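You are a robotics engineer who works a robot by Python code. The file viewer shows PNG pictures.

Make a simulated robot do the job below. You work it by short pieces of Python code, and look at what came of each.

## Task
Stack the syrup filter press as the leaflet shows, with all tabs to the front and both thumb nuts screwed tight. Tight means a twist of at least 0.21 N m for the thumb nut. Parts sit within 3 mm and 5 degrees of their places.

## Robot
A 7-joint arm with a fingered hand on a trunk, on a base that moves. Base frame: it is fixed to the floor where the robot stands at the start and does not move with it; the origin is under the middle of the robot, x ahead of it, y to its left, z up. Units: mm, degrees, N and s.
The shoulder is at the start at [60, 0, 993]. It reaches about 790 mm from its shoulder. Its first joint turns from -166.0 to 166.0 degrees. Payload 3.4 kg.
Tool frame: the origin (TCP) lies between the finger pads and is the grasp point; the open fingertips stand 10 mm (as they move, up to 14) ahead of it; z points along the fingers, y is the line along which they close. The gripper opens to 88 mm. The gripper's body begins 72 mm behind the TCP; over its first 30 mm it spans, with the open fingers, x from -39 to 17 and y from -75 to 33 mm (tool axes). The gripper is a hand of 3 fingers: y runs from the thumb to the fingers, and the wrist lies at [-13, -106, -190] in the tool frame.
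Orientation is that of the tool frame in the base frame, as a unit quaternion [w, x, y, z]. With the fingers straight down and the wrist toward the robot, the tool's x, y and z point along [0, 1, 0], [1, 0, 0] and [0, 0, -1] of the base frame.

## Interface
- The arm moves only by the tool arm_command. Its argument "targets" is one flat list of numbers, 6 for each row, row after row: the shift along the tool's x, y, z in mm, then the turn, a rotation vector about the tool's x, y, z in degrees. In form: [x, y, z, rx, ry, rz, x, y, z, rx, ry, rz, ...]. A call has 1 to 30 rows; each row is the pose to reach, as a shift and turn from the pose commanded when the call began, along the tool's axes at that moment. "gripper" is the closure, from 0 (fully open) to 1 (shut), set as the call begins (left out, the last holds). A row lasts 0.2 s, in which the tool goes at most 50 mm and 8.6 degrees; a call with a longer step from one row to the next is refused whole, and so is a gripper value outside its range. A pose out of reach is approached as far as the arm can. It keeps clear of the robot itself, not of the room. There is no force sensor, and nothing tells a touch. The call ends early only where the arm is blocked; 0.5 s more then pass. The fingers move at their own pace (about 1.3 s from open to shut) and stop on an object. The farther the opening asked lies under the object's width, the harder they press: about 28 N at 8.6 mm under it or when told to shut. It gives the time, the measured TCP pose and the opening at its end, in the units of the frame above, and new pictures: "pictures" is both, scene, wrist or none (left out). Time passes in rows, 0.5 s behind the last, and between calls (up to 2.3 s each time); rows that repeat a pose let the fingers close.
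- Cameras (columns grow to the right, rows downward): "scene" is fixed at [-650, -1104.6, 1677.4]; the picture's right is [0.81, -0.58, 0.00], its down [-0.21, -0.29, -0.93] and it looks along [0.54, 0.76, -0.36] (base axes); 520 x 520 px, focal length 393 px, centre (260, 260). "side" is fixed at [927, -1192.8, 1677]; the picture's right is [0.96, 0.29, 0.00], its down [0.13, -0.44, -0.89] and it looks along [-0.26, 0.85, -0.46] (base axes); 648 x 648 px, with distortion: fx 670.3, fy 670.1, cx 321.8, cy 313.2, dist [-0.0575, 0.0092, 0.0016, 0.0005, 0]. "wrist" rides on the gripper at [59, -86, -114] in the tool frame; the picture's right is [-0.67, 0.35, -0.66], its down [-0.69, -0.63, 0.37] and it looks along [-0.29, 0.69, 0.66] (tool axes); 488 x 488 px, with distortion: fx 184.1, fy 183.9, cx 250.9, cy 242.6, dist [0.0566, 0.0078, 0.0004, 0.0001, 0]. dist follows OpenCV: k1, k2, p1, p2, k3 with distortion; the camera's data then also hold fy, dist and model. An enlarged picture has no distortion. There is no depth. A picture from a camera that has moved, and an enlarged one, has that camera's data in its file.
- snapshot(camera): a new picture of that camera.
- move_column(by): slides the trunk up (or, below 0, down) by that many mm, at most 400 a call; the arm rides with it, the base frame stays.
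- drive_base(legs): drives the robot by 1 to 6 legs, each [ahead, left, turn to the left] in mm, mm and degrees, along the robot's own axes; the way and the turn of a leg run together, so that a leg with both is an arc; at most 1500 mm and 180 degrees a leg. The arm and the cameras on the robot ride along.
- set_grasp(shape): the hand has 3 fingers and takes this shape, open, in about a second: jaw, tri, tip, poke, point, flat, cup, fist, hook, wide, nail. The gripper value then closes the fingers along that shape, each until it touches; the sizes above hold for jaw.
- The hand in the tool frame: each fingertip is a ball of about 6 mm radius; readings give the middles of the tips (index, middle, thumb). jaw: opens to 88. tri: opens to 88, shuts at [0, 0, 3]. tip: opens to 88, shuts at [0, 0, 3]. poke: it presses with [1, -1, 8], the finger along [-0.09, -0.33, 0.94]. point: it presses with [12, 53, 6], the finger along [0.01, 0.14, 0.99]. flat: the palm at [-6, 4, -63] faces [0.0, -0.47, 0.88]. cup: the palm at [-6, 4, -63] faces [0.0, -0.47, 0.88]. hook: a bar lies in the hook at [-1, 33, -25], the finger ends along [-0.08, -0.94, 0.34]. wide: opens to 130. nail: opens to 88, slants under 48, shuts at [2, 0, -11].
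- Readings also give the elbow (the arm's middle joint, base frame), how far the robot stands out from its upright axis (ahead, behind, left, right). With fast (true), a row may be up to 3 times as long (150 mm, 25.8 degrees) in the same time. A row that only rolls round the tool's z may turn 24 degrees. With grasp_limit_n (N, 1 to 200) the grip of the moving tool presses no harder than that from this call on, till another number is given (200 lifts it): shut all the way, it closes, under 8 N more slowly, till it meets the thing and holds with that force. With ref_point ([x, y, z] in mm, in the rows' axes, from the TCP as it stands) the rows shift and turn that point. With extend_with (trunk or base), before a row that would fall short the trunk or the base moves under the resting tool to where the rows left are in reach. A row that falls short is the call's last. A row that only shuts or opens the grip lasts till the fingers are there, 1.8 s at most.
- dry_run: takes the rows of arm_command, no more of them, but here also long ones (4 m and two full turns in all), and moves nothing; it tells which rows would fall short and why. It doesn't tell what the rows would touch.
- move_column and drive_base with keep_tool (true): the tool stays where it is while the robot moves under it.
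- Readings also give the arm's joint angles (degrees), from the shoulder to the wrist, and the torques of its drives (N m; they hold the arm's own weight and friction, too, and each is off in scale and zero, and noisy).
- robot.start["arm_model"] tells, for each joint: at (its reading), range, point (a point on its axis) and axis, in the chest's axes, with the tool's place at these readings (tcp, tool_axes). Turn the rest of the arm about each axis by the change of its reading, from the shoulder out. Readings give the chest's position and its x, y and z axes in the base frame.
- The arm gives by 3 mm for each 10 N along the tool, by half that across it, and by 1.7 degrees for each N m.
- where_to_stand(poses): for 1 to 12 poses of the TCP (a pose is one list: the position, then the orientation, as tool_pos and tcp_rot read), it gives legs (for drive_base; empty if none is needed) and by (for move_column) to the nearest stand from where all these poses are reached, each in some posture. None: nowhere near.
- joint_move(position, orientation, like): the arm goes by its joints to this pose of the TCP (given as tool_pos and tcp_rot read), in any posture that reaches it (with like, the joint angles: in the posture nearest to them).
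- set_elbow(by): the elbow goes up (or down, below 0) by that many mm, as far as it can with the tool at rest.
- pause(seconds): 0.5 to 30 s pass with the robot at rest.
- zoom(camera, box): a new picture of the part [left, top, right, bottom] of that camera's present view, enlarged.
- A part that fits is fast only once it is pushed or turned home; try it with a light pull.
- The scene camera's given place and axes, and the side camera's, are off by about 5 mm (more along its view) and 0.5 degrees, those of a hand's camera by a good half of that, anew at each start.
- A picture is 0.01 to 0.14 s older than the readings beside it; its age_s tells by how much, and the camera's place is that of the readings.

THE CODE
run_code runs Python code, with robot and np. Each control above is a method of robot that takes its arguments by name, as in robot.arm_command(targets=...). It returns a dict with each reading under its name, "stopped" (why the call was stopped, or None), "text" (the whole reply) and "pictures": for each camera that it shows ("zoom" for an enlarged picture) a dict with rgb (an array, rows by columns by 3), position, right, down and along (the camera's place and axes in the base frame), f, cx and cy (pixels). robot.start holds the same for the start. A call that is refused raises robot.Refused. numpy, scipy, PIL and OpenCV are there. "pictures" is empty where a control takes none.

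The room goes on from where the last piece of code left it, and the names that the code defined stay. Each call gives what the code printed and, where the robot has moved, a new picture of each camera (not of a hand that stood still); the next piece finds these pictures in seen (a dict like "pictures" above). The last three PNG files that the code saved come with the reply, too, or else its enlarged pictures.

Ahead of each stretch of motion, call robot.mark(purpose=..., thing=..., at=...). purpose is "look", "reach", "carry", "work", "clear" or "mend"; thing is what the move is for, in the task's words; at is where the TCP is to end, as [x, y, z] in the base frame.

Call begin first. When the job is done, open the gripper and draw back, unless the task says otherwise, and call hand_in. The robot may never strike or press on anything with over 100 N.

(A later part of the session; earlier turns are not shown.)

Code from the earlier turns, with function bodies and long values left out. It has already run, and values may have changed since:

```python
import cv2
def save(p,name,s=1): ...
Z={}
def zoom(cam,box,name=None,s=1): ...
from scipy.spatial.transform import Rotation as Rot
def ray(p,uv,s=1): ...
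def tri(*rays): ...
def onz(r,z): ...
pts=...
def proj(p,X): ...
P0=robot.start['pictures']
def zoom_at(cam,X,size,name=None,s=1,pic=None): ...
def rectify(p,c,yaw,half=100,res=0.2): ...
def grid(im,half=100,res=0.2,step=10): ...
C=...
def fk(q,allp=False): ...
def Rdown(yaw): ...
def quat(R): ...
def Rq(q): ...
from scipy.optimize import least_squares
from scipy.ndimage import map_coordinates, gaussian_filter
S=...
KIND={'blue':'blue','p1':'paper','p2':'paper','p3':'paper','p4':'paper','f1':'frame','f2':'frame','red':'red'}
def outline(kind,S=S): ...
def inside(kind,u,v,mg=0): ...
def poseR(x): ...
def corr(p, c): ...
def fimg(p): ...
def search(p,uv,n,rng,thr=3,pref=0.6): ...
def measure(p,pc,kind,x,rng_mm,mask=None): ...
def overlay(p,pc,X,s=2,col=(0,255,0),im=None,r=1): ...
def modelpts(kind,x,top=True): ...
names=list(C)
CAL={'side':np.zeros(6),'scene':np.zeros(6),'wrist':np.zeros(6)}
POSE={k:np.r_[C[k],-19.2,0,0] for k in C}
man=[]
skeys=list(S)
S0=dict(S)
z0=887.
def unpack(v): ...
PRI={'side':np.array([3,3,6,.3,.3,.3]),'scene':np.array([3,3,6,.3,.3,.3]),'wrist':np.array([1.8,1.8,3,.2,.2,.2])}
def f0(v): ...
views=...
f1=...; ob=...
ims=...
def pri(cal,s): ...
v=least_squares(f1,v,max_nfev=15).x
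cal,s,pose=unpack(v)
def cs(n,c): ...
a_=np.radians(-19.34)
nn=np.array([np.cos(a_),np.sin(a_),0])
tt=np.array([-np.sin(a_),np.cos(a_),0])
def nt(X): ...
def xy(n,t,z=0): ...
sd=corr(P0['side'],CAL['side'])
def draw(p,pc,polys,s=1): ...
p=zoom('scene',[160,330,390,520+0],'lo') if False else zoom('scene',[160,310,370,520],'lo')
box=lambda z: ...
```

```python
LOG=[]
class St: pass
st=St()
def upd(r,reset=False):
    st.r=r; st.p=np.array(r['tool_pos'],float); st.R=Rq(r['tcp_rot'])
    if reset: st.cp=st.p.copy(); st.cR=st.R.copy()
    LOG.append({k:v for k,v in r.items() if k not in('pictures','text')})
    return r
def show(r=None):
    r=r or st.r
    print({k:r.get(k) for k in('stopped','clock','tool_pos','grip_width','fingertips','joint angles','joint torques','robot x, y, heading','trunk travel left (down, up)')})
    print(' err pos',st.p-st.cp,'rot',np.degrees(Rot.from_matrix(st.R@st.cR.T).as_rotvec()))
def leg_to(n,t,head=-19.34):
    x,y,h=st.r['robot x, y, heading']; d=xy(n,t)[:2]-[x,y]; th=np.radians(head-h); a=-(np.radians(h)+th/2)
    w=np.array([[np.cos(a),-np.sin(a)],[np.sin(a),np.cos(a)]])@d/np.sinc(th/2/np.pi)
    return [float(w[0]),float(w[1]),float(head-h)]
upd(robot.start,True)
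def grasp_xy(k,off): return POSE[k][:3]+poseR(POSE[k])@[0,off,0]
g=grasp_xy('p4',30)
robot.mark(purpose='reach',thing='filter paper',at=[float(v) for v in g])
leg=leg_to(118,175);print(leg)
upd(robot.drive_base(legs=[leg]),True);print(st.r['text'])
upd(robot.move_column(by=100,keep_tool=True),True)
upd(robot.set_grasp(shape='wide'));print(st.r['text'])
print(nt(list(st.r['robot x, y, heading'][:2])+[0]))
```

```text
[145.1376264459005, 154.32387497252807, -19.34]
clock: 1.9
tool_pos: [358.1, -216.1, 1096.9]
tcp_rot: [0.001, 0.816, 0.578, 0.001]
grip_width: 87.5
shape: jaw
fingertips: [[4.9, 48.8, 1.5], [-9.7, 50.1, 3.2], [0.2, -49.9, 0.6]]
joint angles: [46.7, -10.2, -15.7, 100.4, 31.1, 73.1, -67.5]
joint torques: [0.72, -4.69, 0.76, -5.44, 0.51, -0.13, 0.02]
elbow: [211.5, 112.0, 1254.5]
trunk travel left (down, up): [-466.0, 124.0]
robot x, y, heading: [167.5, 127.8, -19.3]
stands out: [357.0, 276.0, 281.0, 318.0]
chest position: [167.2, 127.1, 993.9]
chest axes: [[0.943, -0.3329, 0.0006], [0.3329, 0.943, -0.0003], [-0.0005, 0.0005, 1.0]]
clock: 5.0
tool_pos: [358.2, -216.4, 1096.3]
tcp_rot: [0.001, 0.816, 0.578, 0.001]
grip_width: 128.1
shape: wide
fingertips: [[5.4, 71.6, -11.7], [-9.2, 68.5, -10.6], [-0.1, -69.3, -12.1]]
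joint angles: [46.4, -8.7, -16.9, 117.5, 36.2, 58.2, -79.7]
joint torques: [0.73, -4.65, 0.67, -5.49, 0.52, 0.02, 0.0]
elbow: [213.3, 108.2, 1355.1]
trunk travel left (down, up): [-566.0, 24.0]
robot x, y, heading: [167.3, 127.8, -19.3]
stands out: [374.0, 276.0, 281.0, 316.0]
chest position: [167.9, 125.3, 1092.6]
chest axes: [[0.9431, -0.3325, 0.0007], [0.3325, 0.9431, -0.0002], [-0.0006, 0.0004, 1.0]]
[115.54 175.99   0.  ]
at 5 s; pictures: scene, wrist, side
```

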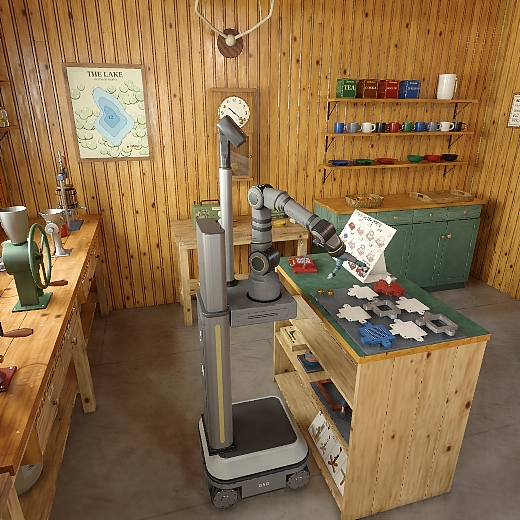

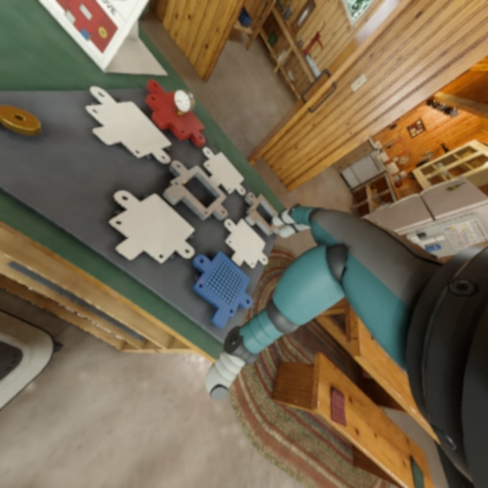

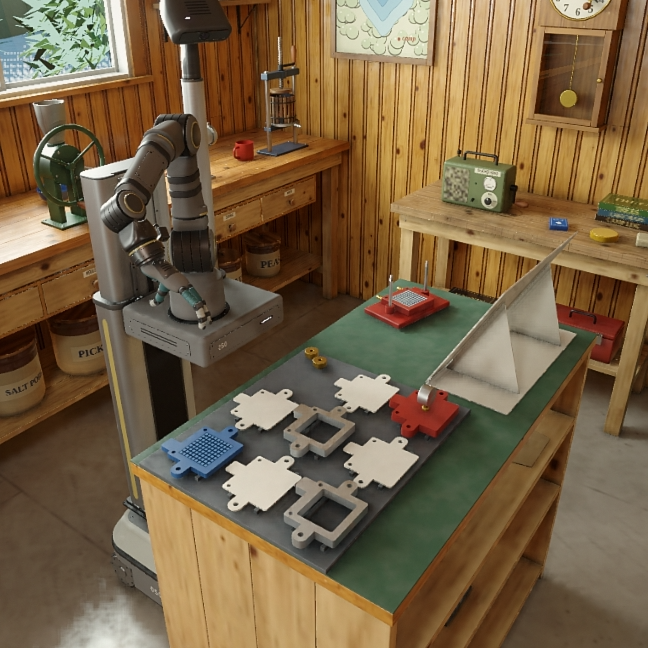

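```python
from scipy.spatial.transform import Slerp
def path_rows(wps,vmax=45,amax=14,wmax=7.5,blend=30,P0_=None,R0_=None):
    P=[np.array(st.cp if P0_ is None else P0_,float)]+[np.array(w[0],float) for w in wps]
    Rs=[st.cR if R0_ is None else R0_]
    for w in wps: Rs.append(Rs[-1] if len(w)<2 or w[1] is None else w[1])
    ang=[np.degrees(Rot.from_matrix(Rs[i].T@Rs[i+1]).magnitude()) for i in range(len(wps))]
    L=[max(np.linalg.norm(P[i+1]-P[i]),ang[i]*vmax/wmax,1e-3) for i in range(len(wps))]
    s=np.r_[0,np.cumsum(L)];P=np.array(P)
    def pos(u):
        for i in range(1,len(P)-1):
            b=min(blend,L[i-1]*0.5,L[i]*0.5)
            if abs(u-s[i])<b:
                t=(u-s[i]+b)/(2*b);A=P[i]+(P[i-1]-P[i])*b/L[i-1];B=P[i]+(P[i+1]-P[i])*b/L[i]
                return (1-t)**2*A+2*t*(1-t)*P[i]+t*t*B
        return np.array([np.interp(u,s,P[:,j]) for j in range(3)])
    sl=Slerp(s,Rot.from_matrix(np.array(Rs)))
    for N in range(1,300):
        vv=np.minimum(vmax,np.minimum(np.arange(1,N+1),np.arange(N,0,-1))*amax)
        if vv.sum()>=s[-1]: break
    U=np.minimum(np.cumsum(vv)/vv.sum()*s[-1],s[-1])
    return [(pos(u),sl(u).as_matrix()) for u in U]
def flat(rows):
    t=[]
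    for p,R in rows: t+=list(st.cR.T@(p-st.cp))+list(np.degrees(Rot.from_matrix(st.cR.T@R).as_rotvec()))
    return [float(x) for x in t]
def run(rows,**kw):
    for i in range(0,len(rows),30):
        ch=rows[i:i+30]
        r=robot.arm_command(targets=flat(ch),**kw);kw={k:v for k,v in kw.items() if k=='fast'}
        st.cp,st.cR=ch[-1][0].copy(),ch[-1][1].copy();upd(r)
        if r['stopped']: print('STOPPED',r['stopped']);upd(r,True);break
    return r
def dry(rows): print(robot.dry_run(targets=flat(rows[:30]))['text'])
def wz(X,size,name=None,s=1):
    # enlarged wrist picture round X, using the pose read now
    cam=dict(P0['wrist']);R0=Rq(robot.start['tcp_rot']);T=st.R@R0.T
    cam['position']=st.p+st.R@[59,-86,-114]
    for k in('right','down','along'): cam[k]=T@np.array(P0['wrist'][k])
    p=zoom_at('wrist',X,size,name,s,pic=cam);p['tp']=st.p.copy();p['tR']=st.R.copy();return p
for k in['p1','blue','p2','f1','p3']: wz(POSE[k][:3],90,'w1_'+k)
zoom_at('scene',[686,373,945],60,'scene_press',2)
YAW=-19.34;Rp=Rdown(YAW)
g=grasp_xy('p4',30)
rows=path_rows([(g+[-60,20,70],Rp),(g+[0,0,28],Rp)])
dry(rows)
run(rows,gripper=0.12);show()
wz(POSE['p4'][:3],240,'w2_p4',2);zoom_at('side',g+[0,0,20],108,'s2',1.5);
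```

```text
every row is in reach
fingertips at the last pose, as now bent (base frame): [[836.0, -247.0, 922.0], [830.0, -259.0, 920.0], [701.0, -206.0, 922.0]]
{'stopped': None, 'clock': 8.9, 'tool_pos': [766.6, -228.6, 909.5], 'grip_width': 114.2, 'fingertips': [[4.5, 61.6, -6.1], [-9.1, 63.2, -4.8], [0.5, -64.2, -6.3]], 'joint angles': [12.1, 59.2, -7.9, 55.6, 29.4, 32.1, -34.4], 'joint torques': [1.13, -15.07, 0.14, -5.82, 0.23, -0.29, 0.0], 'robot x, y, heading': [167.3, 127.8, -19.3], 'trunk travel left (down, up)': [-566.0, 24.0]}
 err pos [-0.32 -1.54 -1.16] rot [ 0.07 -0.09 -0.04]
at 9 s; pictures: scene, wrist, side, scene_press.png, w2_p4.png, s2.png
```

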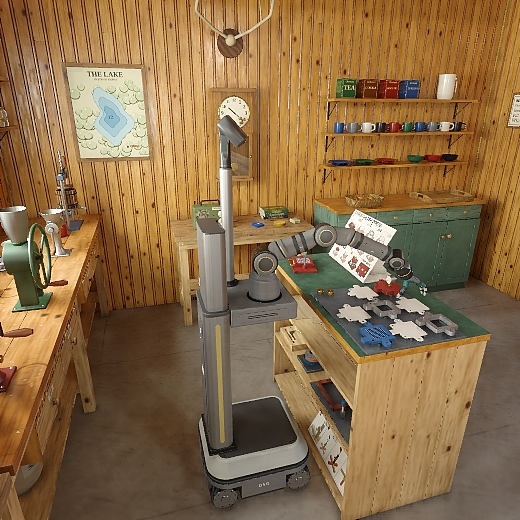

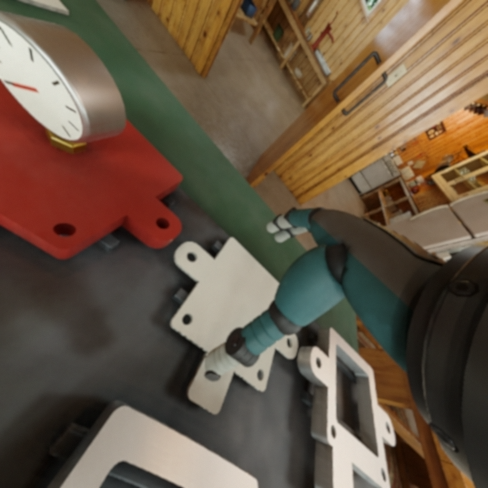

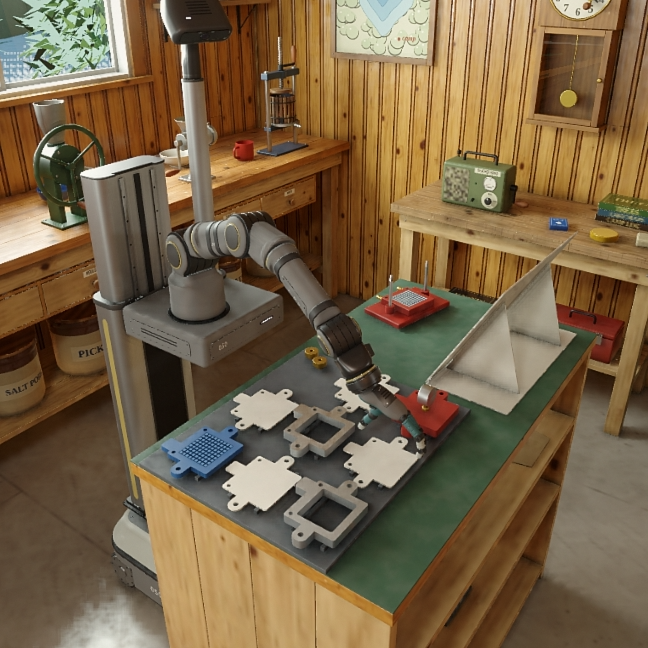

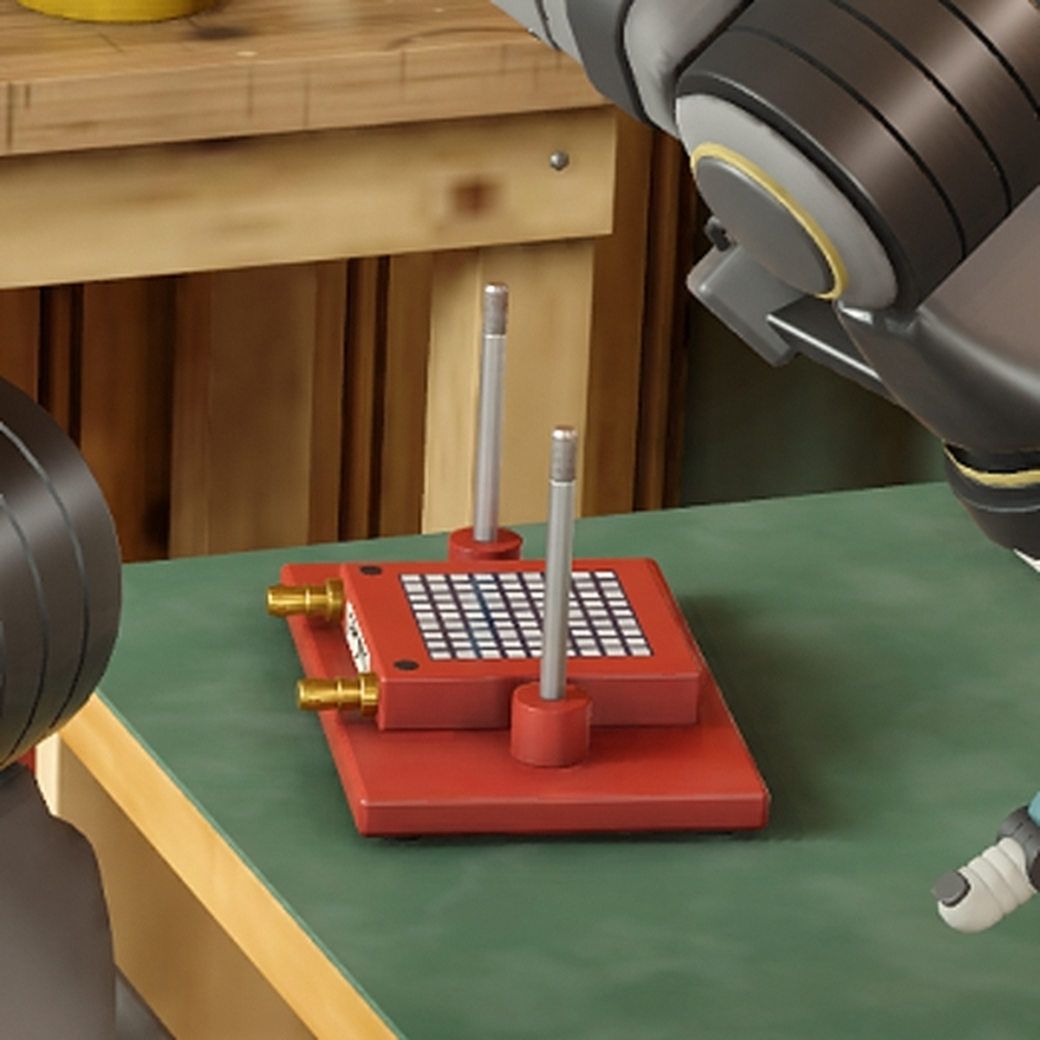

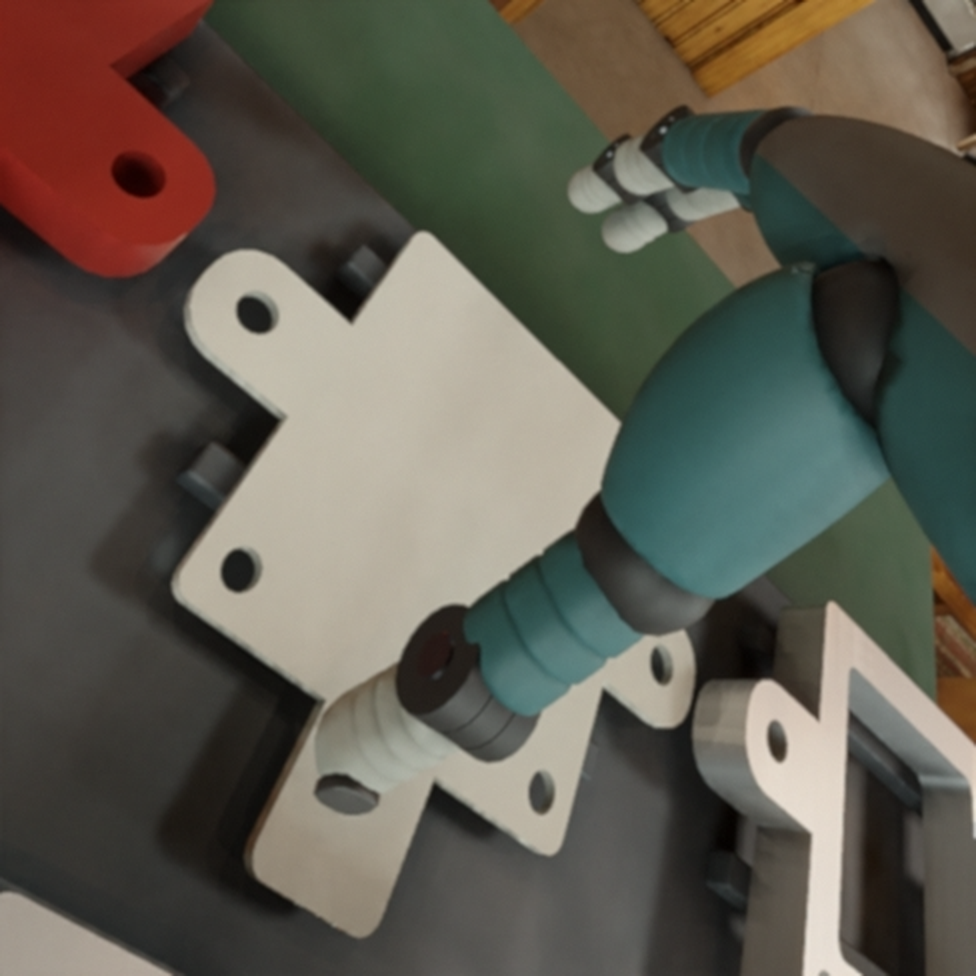

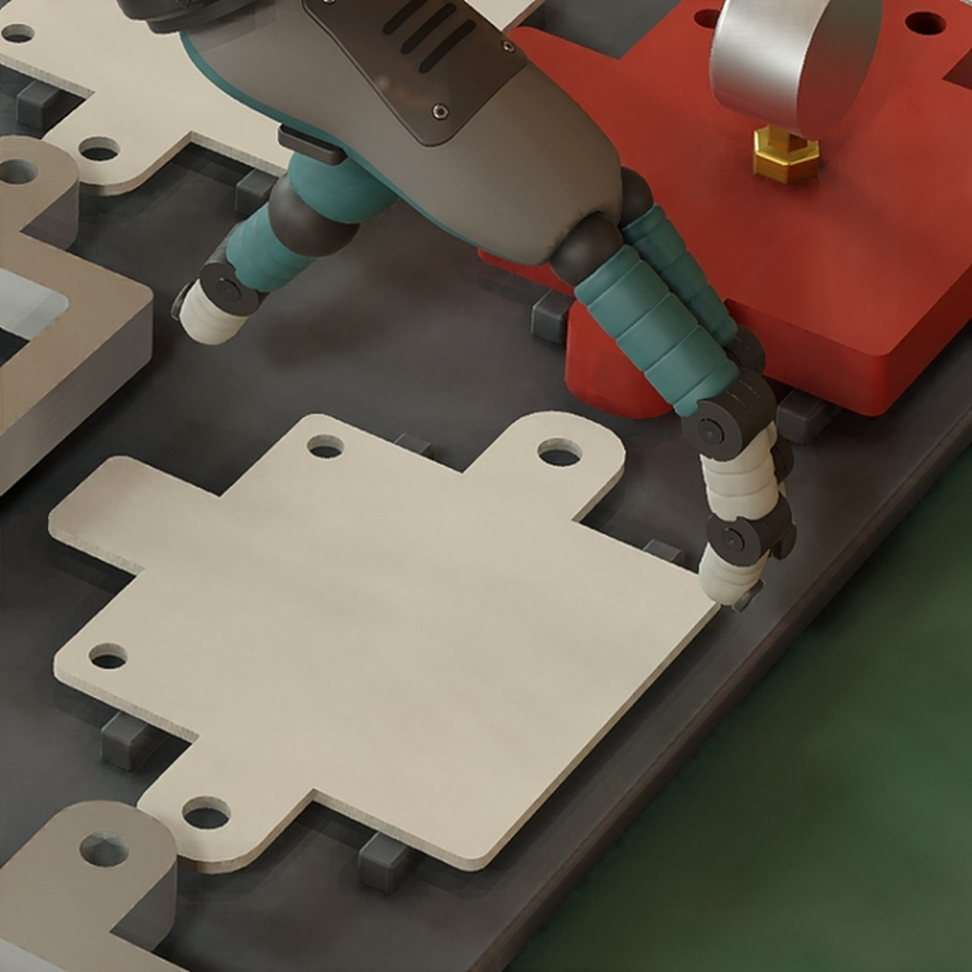

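```python
def tips(r=None):
    r=r or st.r; return np.array(r['fingertips'])@Rq(r['tcp_rot']).T+r['tool_pos']
def fit_cam(p,c0,objs,rngs=(3,1.5,0.8,0.6),prior=(5,5,5,1,1,1),mask=None):
    # objs: list of (kind,pose); fits the camera correction
    c=np.array(c0,float);ps=p if isinstance(p,list) else [p]*len(objs)
    for rng in rngs:
        ob=[(q,kd,x,measure(q,corr(q,c),kd,x,rng,mask)) for q,(kd,x) in zip(ps,objs)]
        def f(c):
            r=[(c-c0)/prior]
            for q,kd,x,o in ob:
                X=outl(kd)[o['idx']]@poseR(x).T+x[:3]
                e=((proj(corr(q,c),X)-o['m'])*o['n']).sum(1)/max(0.6,rng*np.median(o['sc'])/4)
                r.append(np.sign(e)*np.sqrt(np.log1p(e*e)))
            return np.concatenate(r)
        c=least_squares(f,c,max_nfev=25).x
    return c
_OL={}
def outl(kd):
    if kd not in _OL: _OL[kd]=outline(kd)[0]
    return _OL[kd]
ks=['p1','blue','p2','f1','p3']
c1=fit_cam([Z['w1_'+k] for k in ks],CAL['wrist'],[(KIND[k],POSE[k]) for k in ks]);print('w0',CAL['wrist'],'w1',c1)
wz(POSE['red'][:3],240,'w2_red');wz(POSE['f2'][:3],200,'w2_f2')
c2=fit_cam([Z['w2_p4'],Z['w2_red'],Z['w2_f2']],CAL['wrist'],[(KIND[k],POSE[k]) for k in('p4','red','f2')]);print('w2',c2)
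T=tips();print(T)
def circ(im,pc,X,r,s,col=(255,0,0)):
    d=X-pc['position'];d/=np.linalg.norm(d);a=np.cross(d,[0.1,0.2,1]);a/=np.linalg.norm(a);b=np.cross(d,a)
    th=np.linspace(0,2*np.pi,28,endpoint=False)[:,None]
    return overlay(None,pc,X+r*(np.cos(th)*a+np.sin(th)*b),s,col,im)
ims=[]
for cam,X in[('wrist',(T[0]+T[1])/2),('wrist',T[2]),('side',T[1]),('side',T[2]),('scene',T[1]),('scene',T[2])]:
    p=wz(X,70) if cam=='wrist' else zoom_at(cam,X,30 if cam=='side' else 20)
    pc=corr(p,CAL[cam]);s=520/p['rgb'].shape[0];im=overlay(p,pc,T,s)
    for t in T: circ(im,pc,t,6,s)
    ims.append(im)
save(np.vstack([np.hstack(ims[0::2]),np.hstack(ims[1::2])]),'a.png')
save(overlay(Z['w2_p4'],corr(Z['w2_p4'],c2),modelpts('paper',POSE['p4']),2),'b.png')
```

```text
w0 [ 0.22 -0.03 -0.17 -0.2  -0.13 -0.08] w1 [ 0.24 -1.58 -0.14 -0.27 -0.27 -0.11]
w2 [-0.7  -0.41 -0.38 -0.24 -0.3  -0.13]
[[ 826.19 -244.8   915.68]
 [ 823.19 -258.16  914.36]
 [ 706.19 -206.83  915.73]]
at 9 s; pictures: w2_f2.png, a.png, b.png
```

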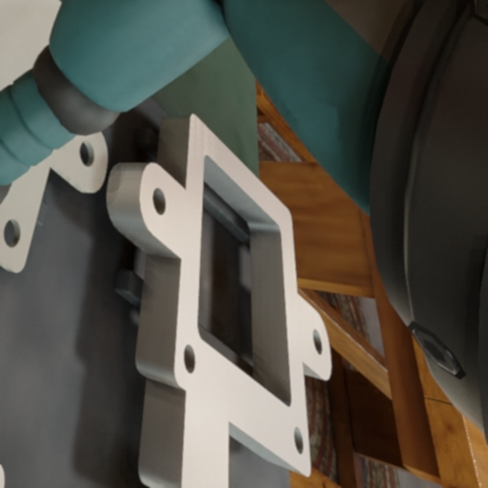

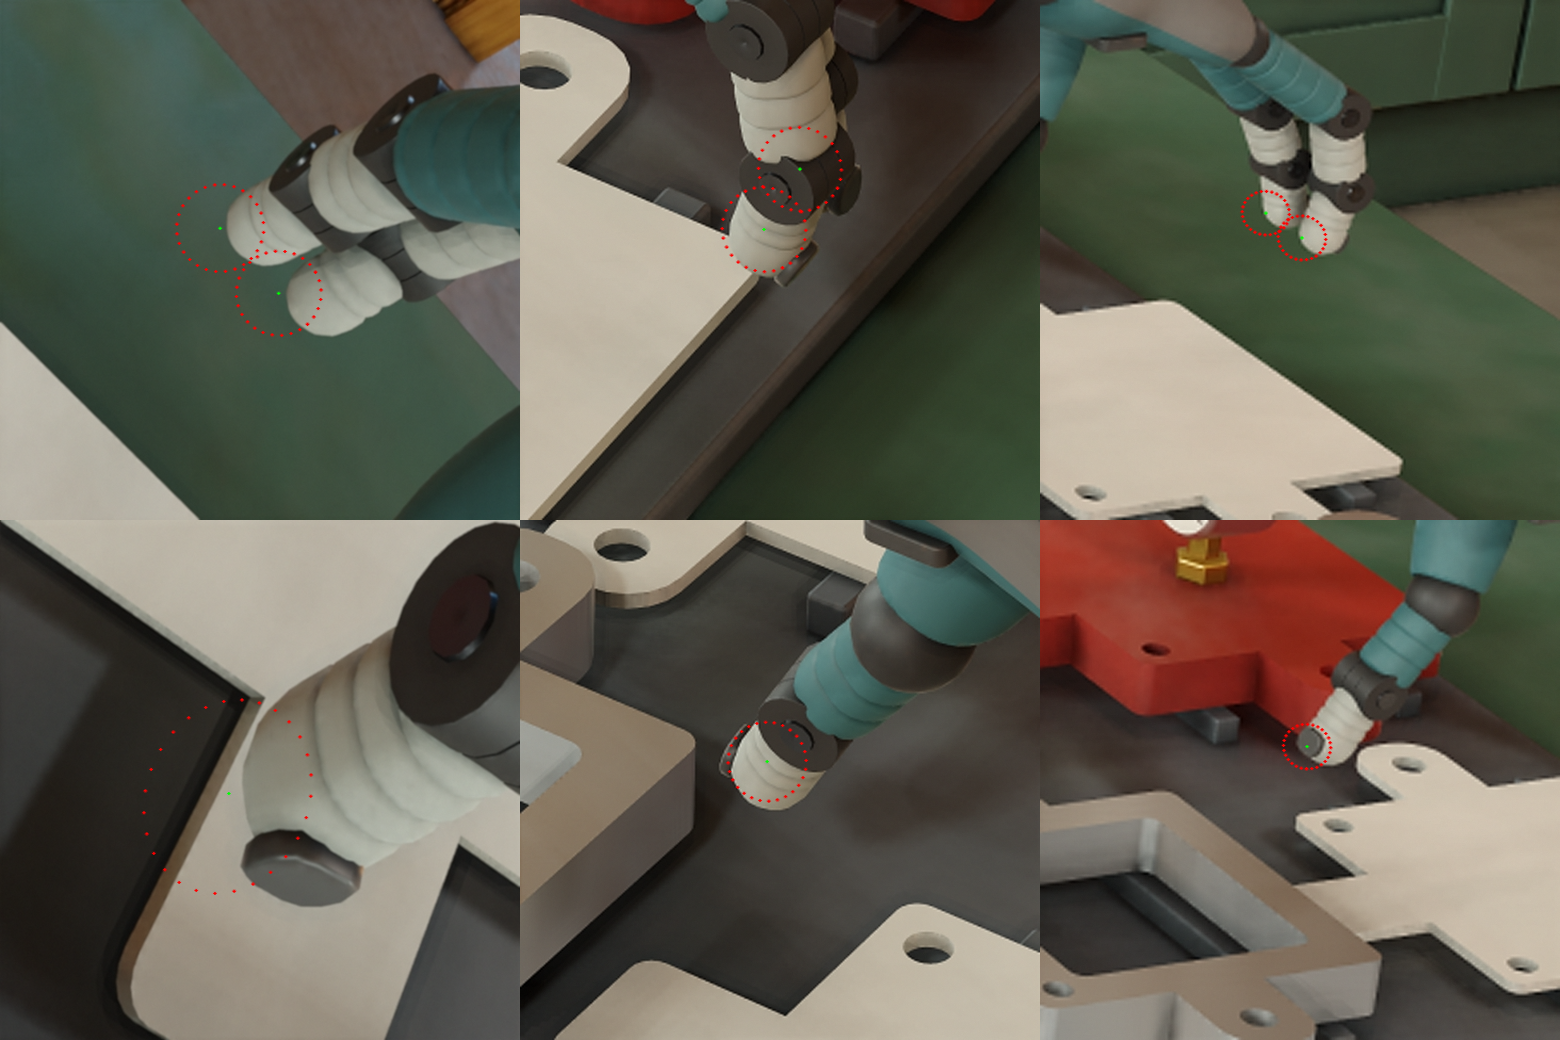

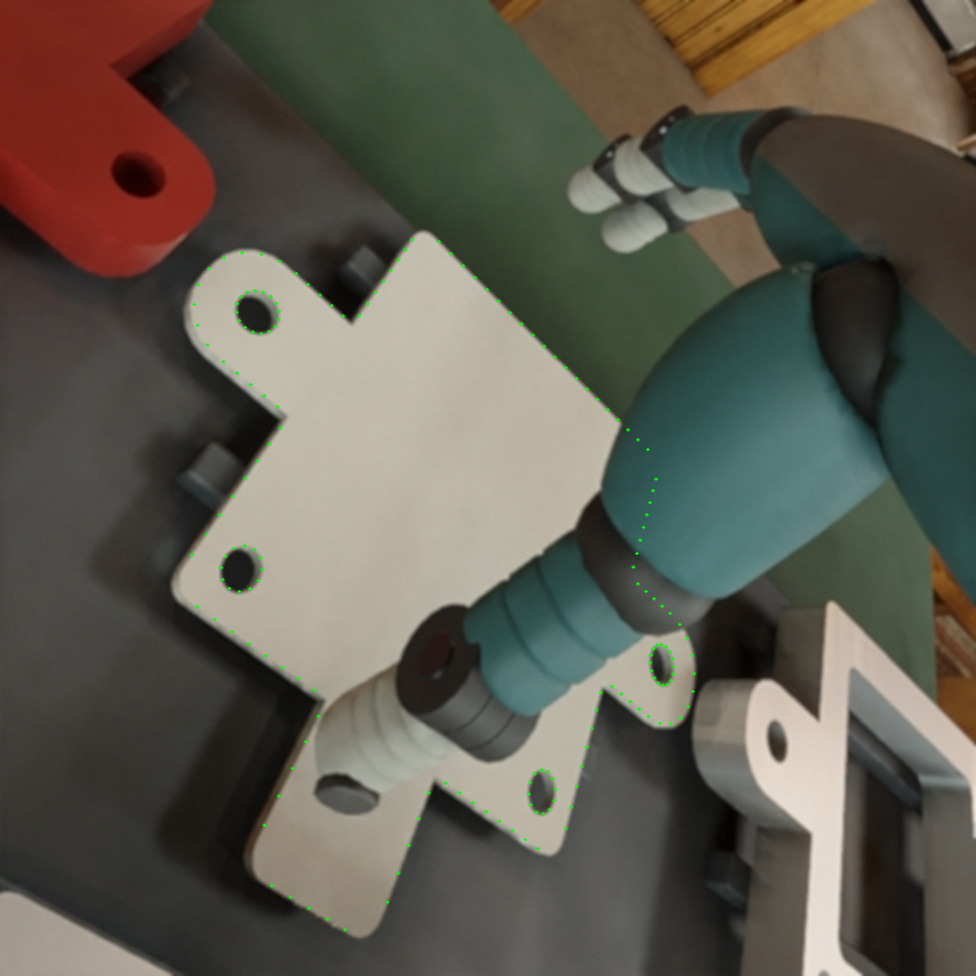

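```python
def Hm(p,R): H=np.eye(4);H[:3,:3]=R;H[:3,3]=p;return H
def Hv(v): return Hm(v[:3],Rot.from_rotvec(np.radians(v[3:6])).as_matrix())
def vH(H): return np.r_[H[:3,3],np.degrees(Rot.from_matrix(H[:3,:3]).as_rotvec())]
def Hc(pc):
    Rc=np.array([pc['right'],pc['down'],pc['along']],float).T;u_,_,vt=np.linalg.svd(Rc);return Hm(pc['position'],u_@vt)
def withH(p,H):
    q=dict(p);q['position']=H[:3,3].copy();q['right'],q['down'],q['along']=H[:3,:3].T.copy();return q
inv=np.linalg.inv
def ap(H,X): return np.array(X)@H[:3,:3].T+H[:3,3]
tipobs=[]
for (cam,X),obs in zip([('wrist',(T[0]+T[1])/2),('wrist',T[2]),('side',T[1]),('side',T[2]),('scene',T[1]),('scene',T[2])],
    [{0:(266,226),1:(329,294)},{2:(330,257)},{1:(246,234)},{2:(253,251)},{0:(243,206),1:(284,233)},{2:(282,224)}]):
    p=wz(X,70) if cam=='wrist' else zoom_at(cam,X,30 if cam=='side' else 20)
    for i,uv in obs.items(): tipobs.append((cam,p,i,np.array(uv)*p['rgb'].shape[0]/520))
ft2=np.array(st.r['fingertips'])
Mn=inv(Hm(st.p,st.R))@Hc(Z['w2_p4']);print(vH(Mn),vH(inv(Hm(Z['w1_p1']['tp'],Z['w1_p1']['tR']))@Hc(Z['w1_p1'])))
# hand-eye data: (read camera pose, camera pose in the vision frame)
HE=[(Hc(Z['w0_p1']),Hc(corr(Z['w0_p1'],CAL['wrist']))),(Hc(Z['w1_p1']),Hc(corr(Z['w1_p1'],c1))),(Hc(Z['w2_p4']),Hc(corr(Z['w2_p4'],c2)))]
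O0=np.array([650,0,900.])
def HX(x): return Hm(O0,np.eye(3))@Hv(x)@Hm(-O0,np.eye(3))
def handeye():
    def f(v):
        X=HX(v[:6]);M=Hv(v[6:12]);r=[v[6:12]/[3,3,4,.3,.3,.3]]
        for c in('side','scene'): r.append(vH(inv(Hc(P0[c]))@inv(X)@Hc(corr(P0[c],CAL[c])))/[4,4,7,.4,.4,.4])
        for a,b in HE: r.append(vH(inv(X@a@M)@b)/[.7,.7,.7,.1,.1,.1])
        Ht=HE[2][1]@inv(M)@inv(Mn)
        for cam,p,i,uv in tipobs:
            pc=withH(p,HE[2][1]) if cam=='wrist' else corr(p,CAL[cam]);W=ap(Ht,ft2[i])
            r.append((proj(pc,W)[0]-uv)/(pc['f']/((W-pc['position'])@pc['along']))/0.35)
        return np.concatenate(r)
    s=least_squares(f,np.zeros(12));return s.x,s.fun
he,res=handeye();print(he,res)
XV=HX(he[:6]);MM=Mn@Hv(he[6:])
Ht=HE[2][1]@inv(MM);print('tool in V',Ht[:3,3],'read',st.p,'tips',ap(Ht,ft2))
Hp=Hm(POSE['p4'][:3],poseR(POSE['p4']));print('tips in part frame',ap(inv(Hp)@Ht,ft2), vH(inv(Hm([0,0,0],Rp))@Hm([0,0,0],Ht[:3,:3])))
```

```text
[  58.51  -84.19 -115.9   -41.69   46.84  130.75] [  59.15  -85.13 -113.71  -41.69   46.89  130.75]
[ 2.5  -4.79  3.17 -0.04 -0.05 -0.01 -5.95 -0.23 -1.58 -0.28 -0.33 -0.12] [-1.98 -0.08 -0.4  -0.94 -1.1  -0.39  0.53  0.2   0.61 -0.25  0.13  1.03 -1.39  0.97 -0.21 -0.64 -0.22 -0.38  0.63 -0.61  0.75  0.71  1.36  0.43
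  0.88 -0.59 -0.19 -0.13  0.05 -0.02 -1.    1.31 -0.43  0.15 -0.29 -0.23  0.99  1.01 -1.53 -0.37 -1.99  0.77  1.86  0.41 -1.33 -2.21  1.54  1.76
 -2.05  0.05  2.99 -1.42]
tool in V [ 768.09 -233.07  912.3 ] read [ 766.6 -228.6  909.5] tips [[ 827.69 -249.24  918.52]
 [ 824.69 -262.6   917.2 ]
 [ 707.67 -211.33  918.48]]
tips in part frame [[ 64.68  29.22  35.85]
 [ 66.28  15.62  34.54]
 [-61.12  25.21  35.81]] [ 0.    0.    0.   -0.11  0.08  0.01]
at 9 s; pictures: 063_zoom.png, 064_zoom.png, 065_zoom.png
```

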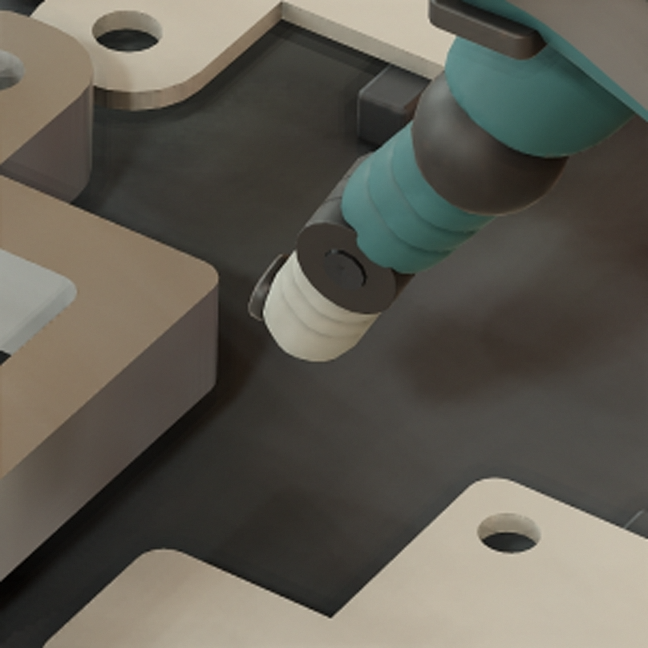

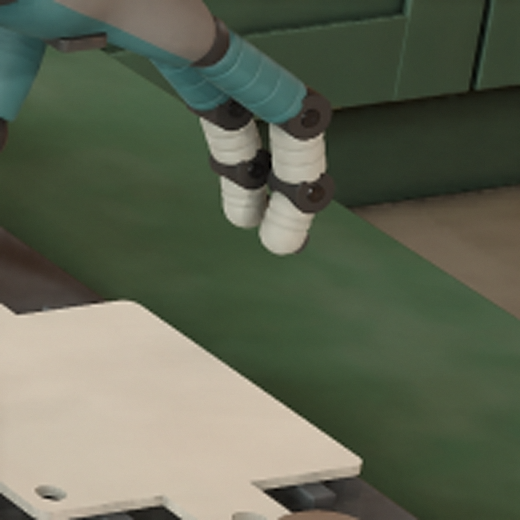

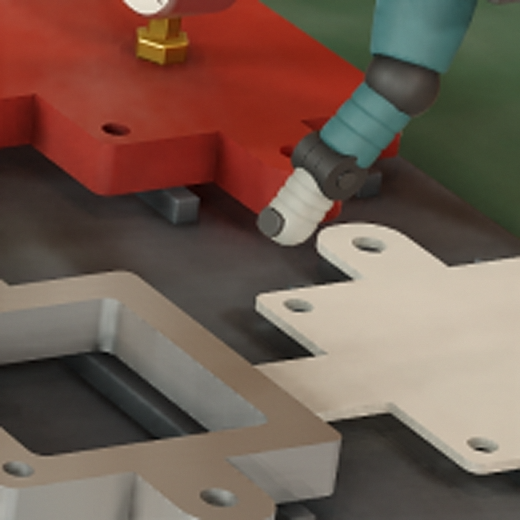

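```python
def Hp_(x): return Hm(x[:3],poseR(x))
def cmdH(): return Hm(st.cp,st.cR)
def set_off(Ht):
    # command = true + offset, valid nearby
    st.dp=st.cp-Ht[:3,3]; st.dR=st.cR@Ht[:3,:3].T
def C_(H,dz=0): return (H[:3,3]+st.dp+[0,0,dz],st.dR@H[:3,:3])
RT=np.array([[0,1,0],[1,0,0],[0,0,-1.]])
def graspH(x,u,v,w): return Hp_(x)@Hm([u,v,w],RT)
set_off(Ht);print(st.dp)
G=graspH(POSE['p4'],0.9,25,-2.7)
run(path_rows([C_(G)],amax=8),gripper=0.172);show()
def tool_from(objs,X,size=240,name='w',H0=None):
    p=wz(X,size,name);H0=H0 if H0 is not None else XV@Hm(st.p,st.R)
    q=withH(p,H0@MM);c=fit_cam(q,np.zeros(6),objs)
    return Hc(corr(q,c))@inv(MM),corr(q,c)
Ht,pc=tool_from([('paper',POSE['p4'])],POSE['p4'][:3]+[-15,0,0],270)
print(ap(inv(Hp_(POSE['p4']))@Ht,st.r['fingertips']))
save(overlay(pc,pc,modelpts('paper',POSE['p4']),2),'b.png')
zoom_at('side',G[:3,3],90,'s2',1.5);
```

```text
[-1.17  6.   -1.63]
{'stopped': None, 'clock': 10.1, 'tool_pos': [764.9, -227.0, 878.6], 'grip_width': 108.5, 'fingertips': [[4.4, 59.2, -3.7], [-9.4, 59.8, -2.1], [0.3, -59.8, -4.5]], 'joint angles': [12.9, 61.7, -6.0, 57.0, 30.1, 28.1, -36.5], 'joint torques': [0.47, -15.0, 0.25, -5.68, 0.2, -0.36, 0.06], 'robot x, y, heading': [167.3, 127.8, -19.3], 'trunk travel left (down, up)': [-566.0, 24.0]}
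 err pos [-0.04 -0.92  0.27] rot [ 0.1  -0.22 -0.04]
[[ 59.88  30.05   1.56]
 [ 60.46  16.24  -0.03]
 [-59.13  26.17   2.06]]
at 10 s; pictures: scene, wrist, side, w.png, b.png, s2.png
```

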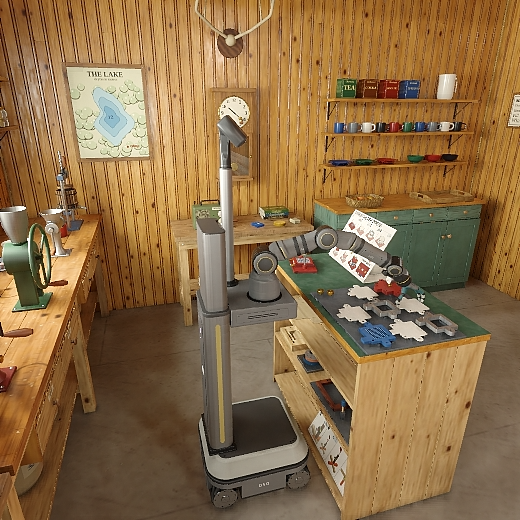

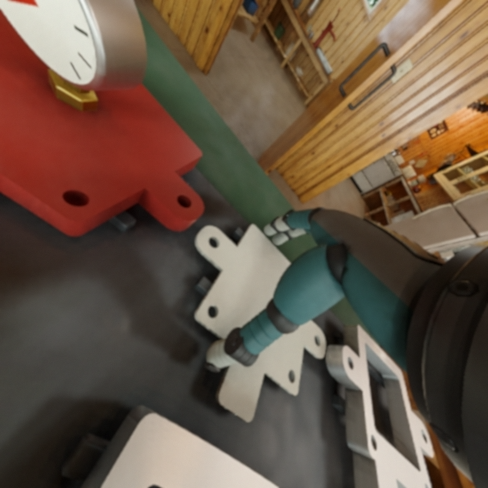

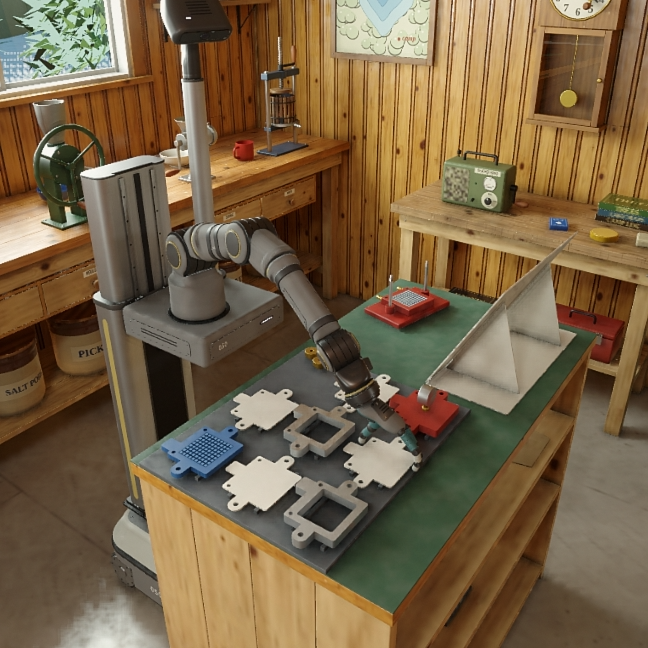

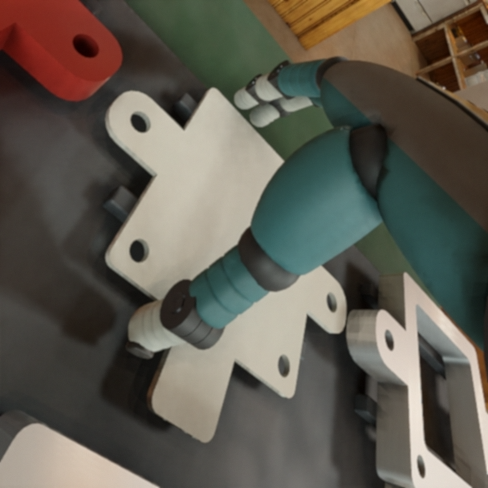

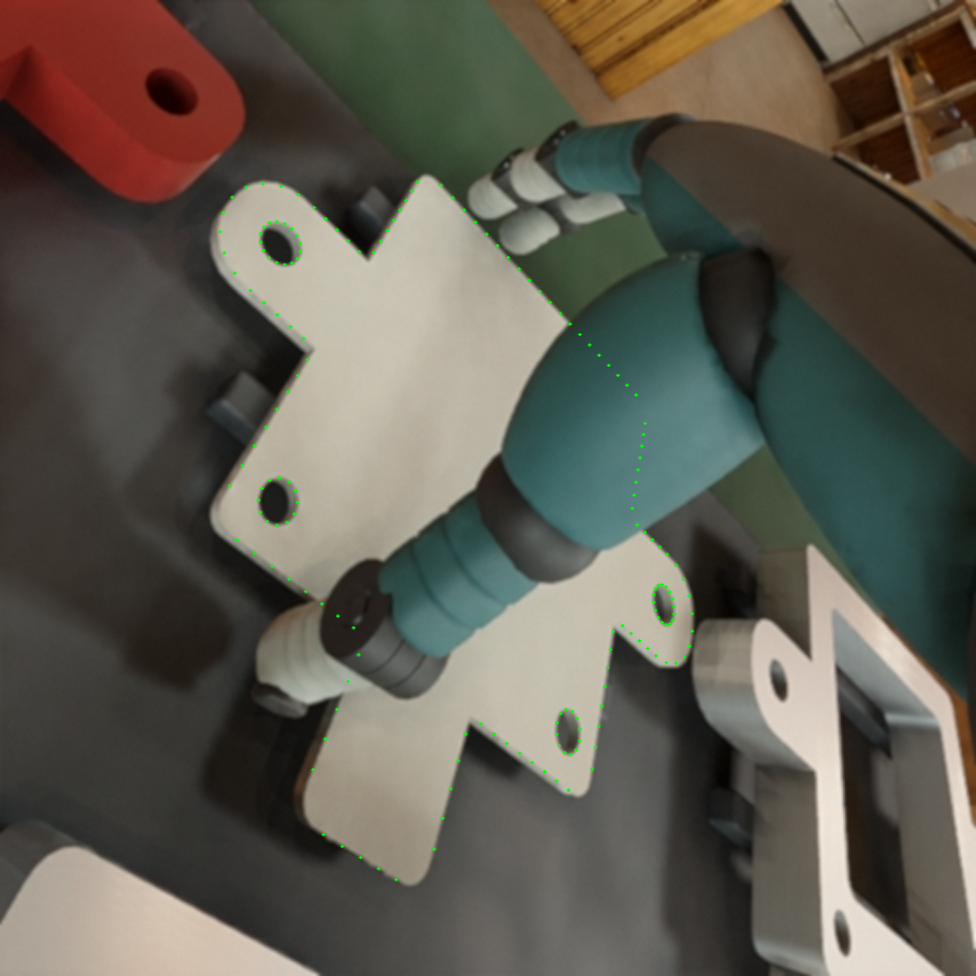

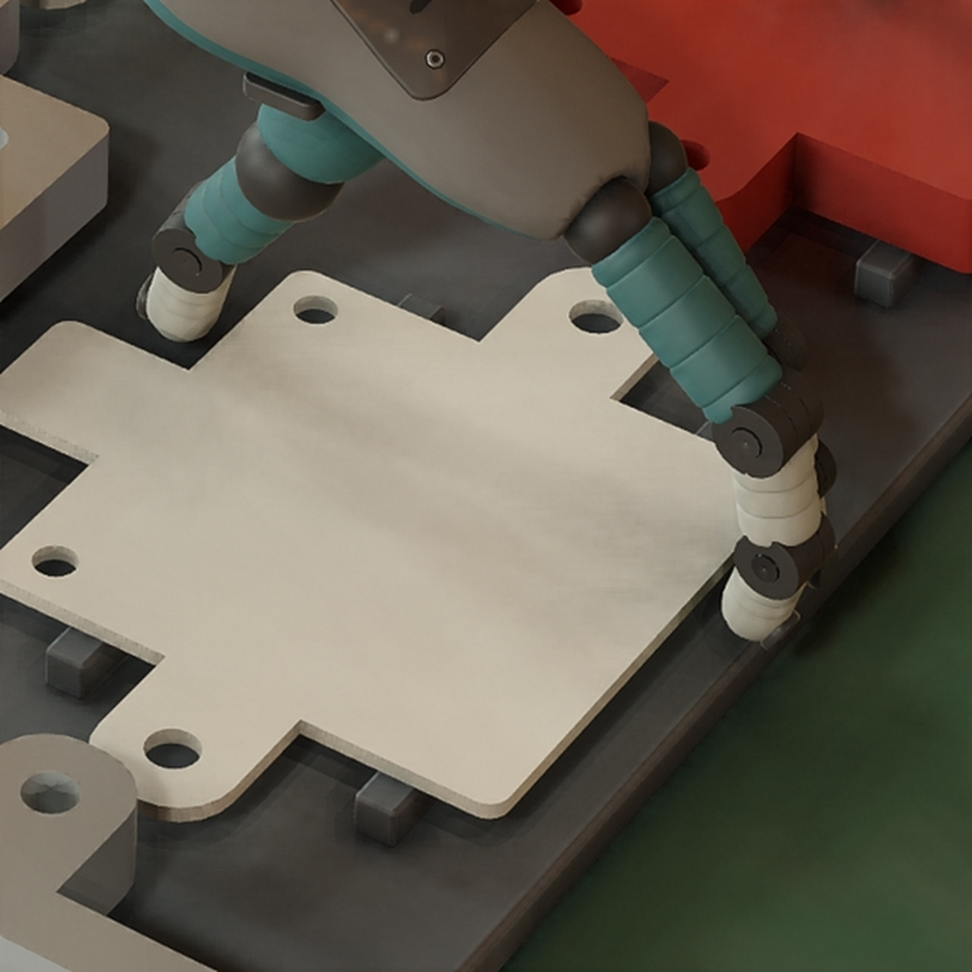

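```python
def hold(n=1,**kw): return run([(st.cp.copy(),st.cR.copy())]*n,**kw)
set_off(Ht)
hold(1,gripper=0.34,grasp_limit_n=12);show()
def fit_part(views,kind,x0,rngs=(3,1.5,0.8,0.6),mask=None,prior=None):
    x=np.array(x0,float)
    for rng in rngs:
        ob=[(pc,measure(pc,pc,kind,x,rng,mask)) for pc in views]
        def f(x):
            r=[(x-x0)/(prior if prior is not None else [10,10,10,5,5,5])]
            for pc,o in ob:
                if len(o['idx'])<3: continue
                X=outl(kind)[o['idx']]@poseR(x).T+x[:3]
                e=((proj(pc,X)-o['m'])*o['n']).sum(1)/max(0.6,rng*np.median(o['sc'])/4)
                r.append(np.sign(e)*np.sqrt(np.log1p(e*e)))
            return np.concatenate(r)
        x=least_squares(f,x,max_nfev=25).x
    q=[]
    for pc,o in ob:
        e=((proj(pc,outl(kind)[o['idx']]@poseR(x).T+x[:3])-o['m'])*o['n']).sum(1);q.append((int((abs(e)<0.7).sum()),len(e)))
    return x,q
def xH(H): return np.r_[H[:3,3],Rot.from_matrix(H[:3,:3]).as_euler('ZYX',degrees=True)]
def fixed_views(X,ss=108,sc=70):
    a=zoom_at('side',X,ss);b=zoom_at('scene',X,sc);return [corr(a,CAL['side']),corr(b,CAL['scene'])]
def sheet(views,kind,x,name='b.png',size=700,extra=None):
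    ims=[]
    for pc in views:
        s=size/pc['rgb'].shape[0];im=overlay(pc,pc,modelpts(kind,x),s)
        if extra is not None: overlay(pc,pc,extra,s,(255,0,255),im)
        ims.append(im)
    save(np.hstack(ims),name)
fv=fixed_views(POSE['p4'][:3]);x,q=fit_part(fv,'paper',POSE['p4']);print(x-POSE['p4'],q)
Ht,pc=tool_from([('paper',x)],x[:3]+[-15,0,0],270)
print(ap(inv(Hp_(x))@Ht,st.r['fingertips']))
sheet(fv+[pc],'paper',x)
```

```text
{'stopped': None, 'clock': 11.1, 'tool_pos': [765.1, -226.9, 878.8], 'grip_width': 100.1, 'fingertips': [[4.3, 55.5, -1.2], [-8.7, 55.0, 0.0], [0.0, -53.3, -1.3]], 'joint angles': [12.8, 61.8, -6.1, 56.9, 30.0, 28.2, -36.4], 'joint torques': [0.81, -14.87, 0.27, -5.5, 0.21, -0.4, -0.05], 'robot x, y, heading': [167.3, 127.8, -19.3], 'trunk travel left (down, up)': [-566.0, 24.0]}
 err pos [ 0.16 -0.82  0.47] rot [ 0.1  -0.22 -0.04]
[ 1.38 -0.51  0.02 -0.01 -0.06 -0.01] [(192, 207), (180, 206)]
[[ 54.74  30.25  -0.82]
 [ 54.22  17.25  -2.02]
 [-54.07  26.17  -0.99]]
at 11 s; pictures: scene, wrist, side, w.png
```

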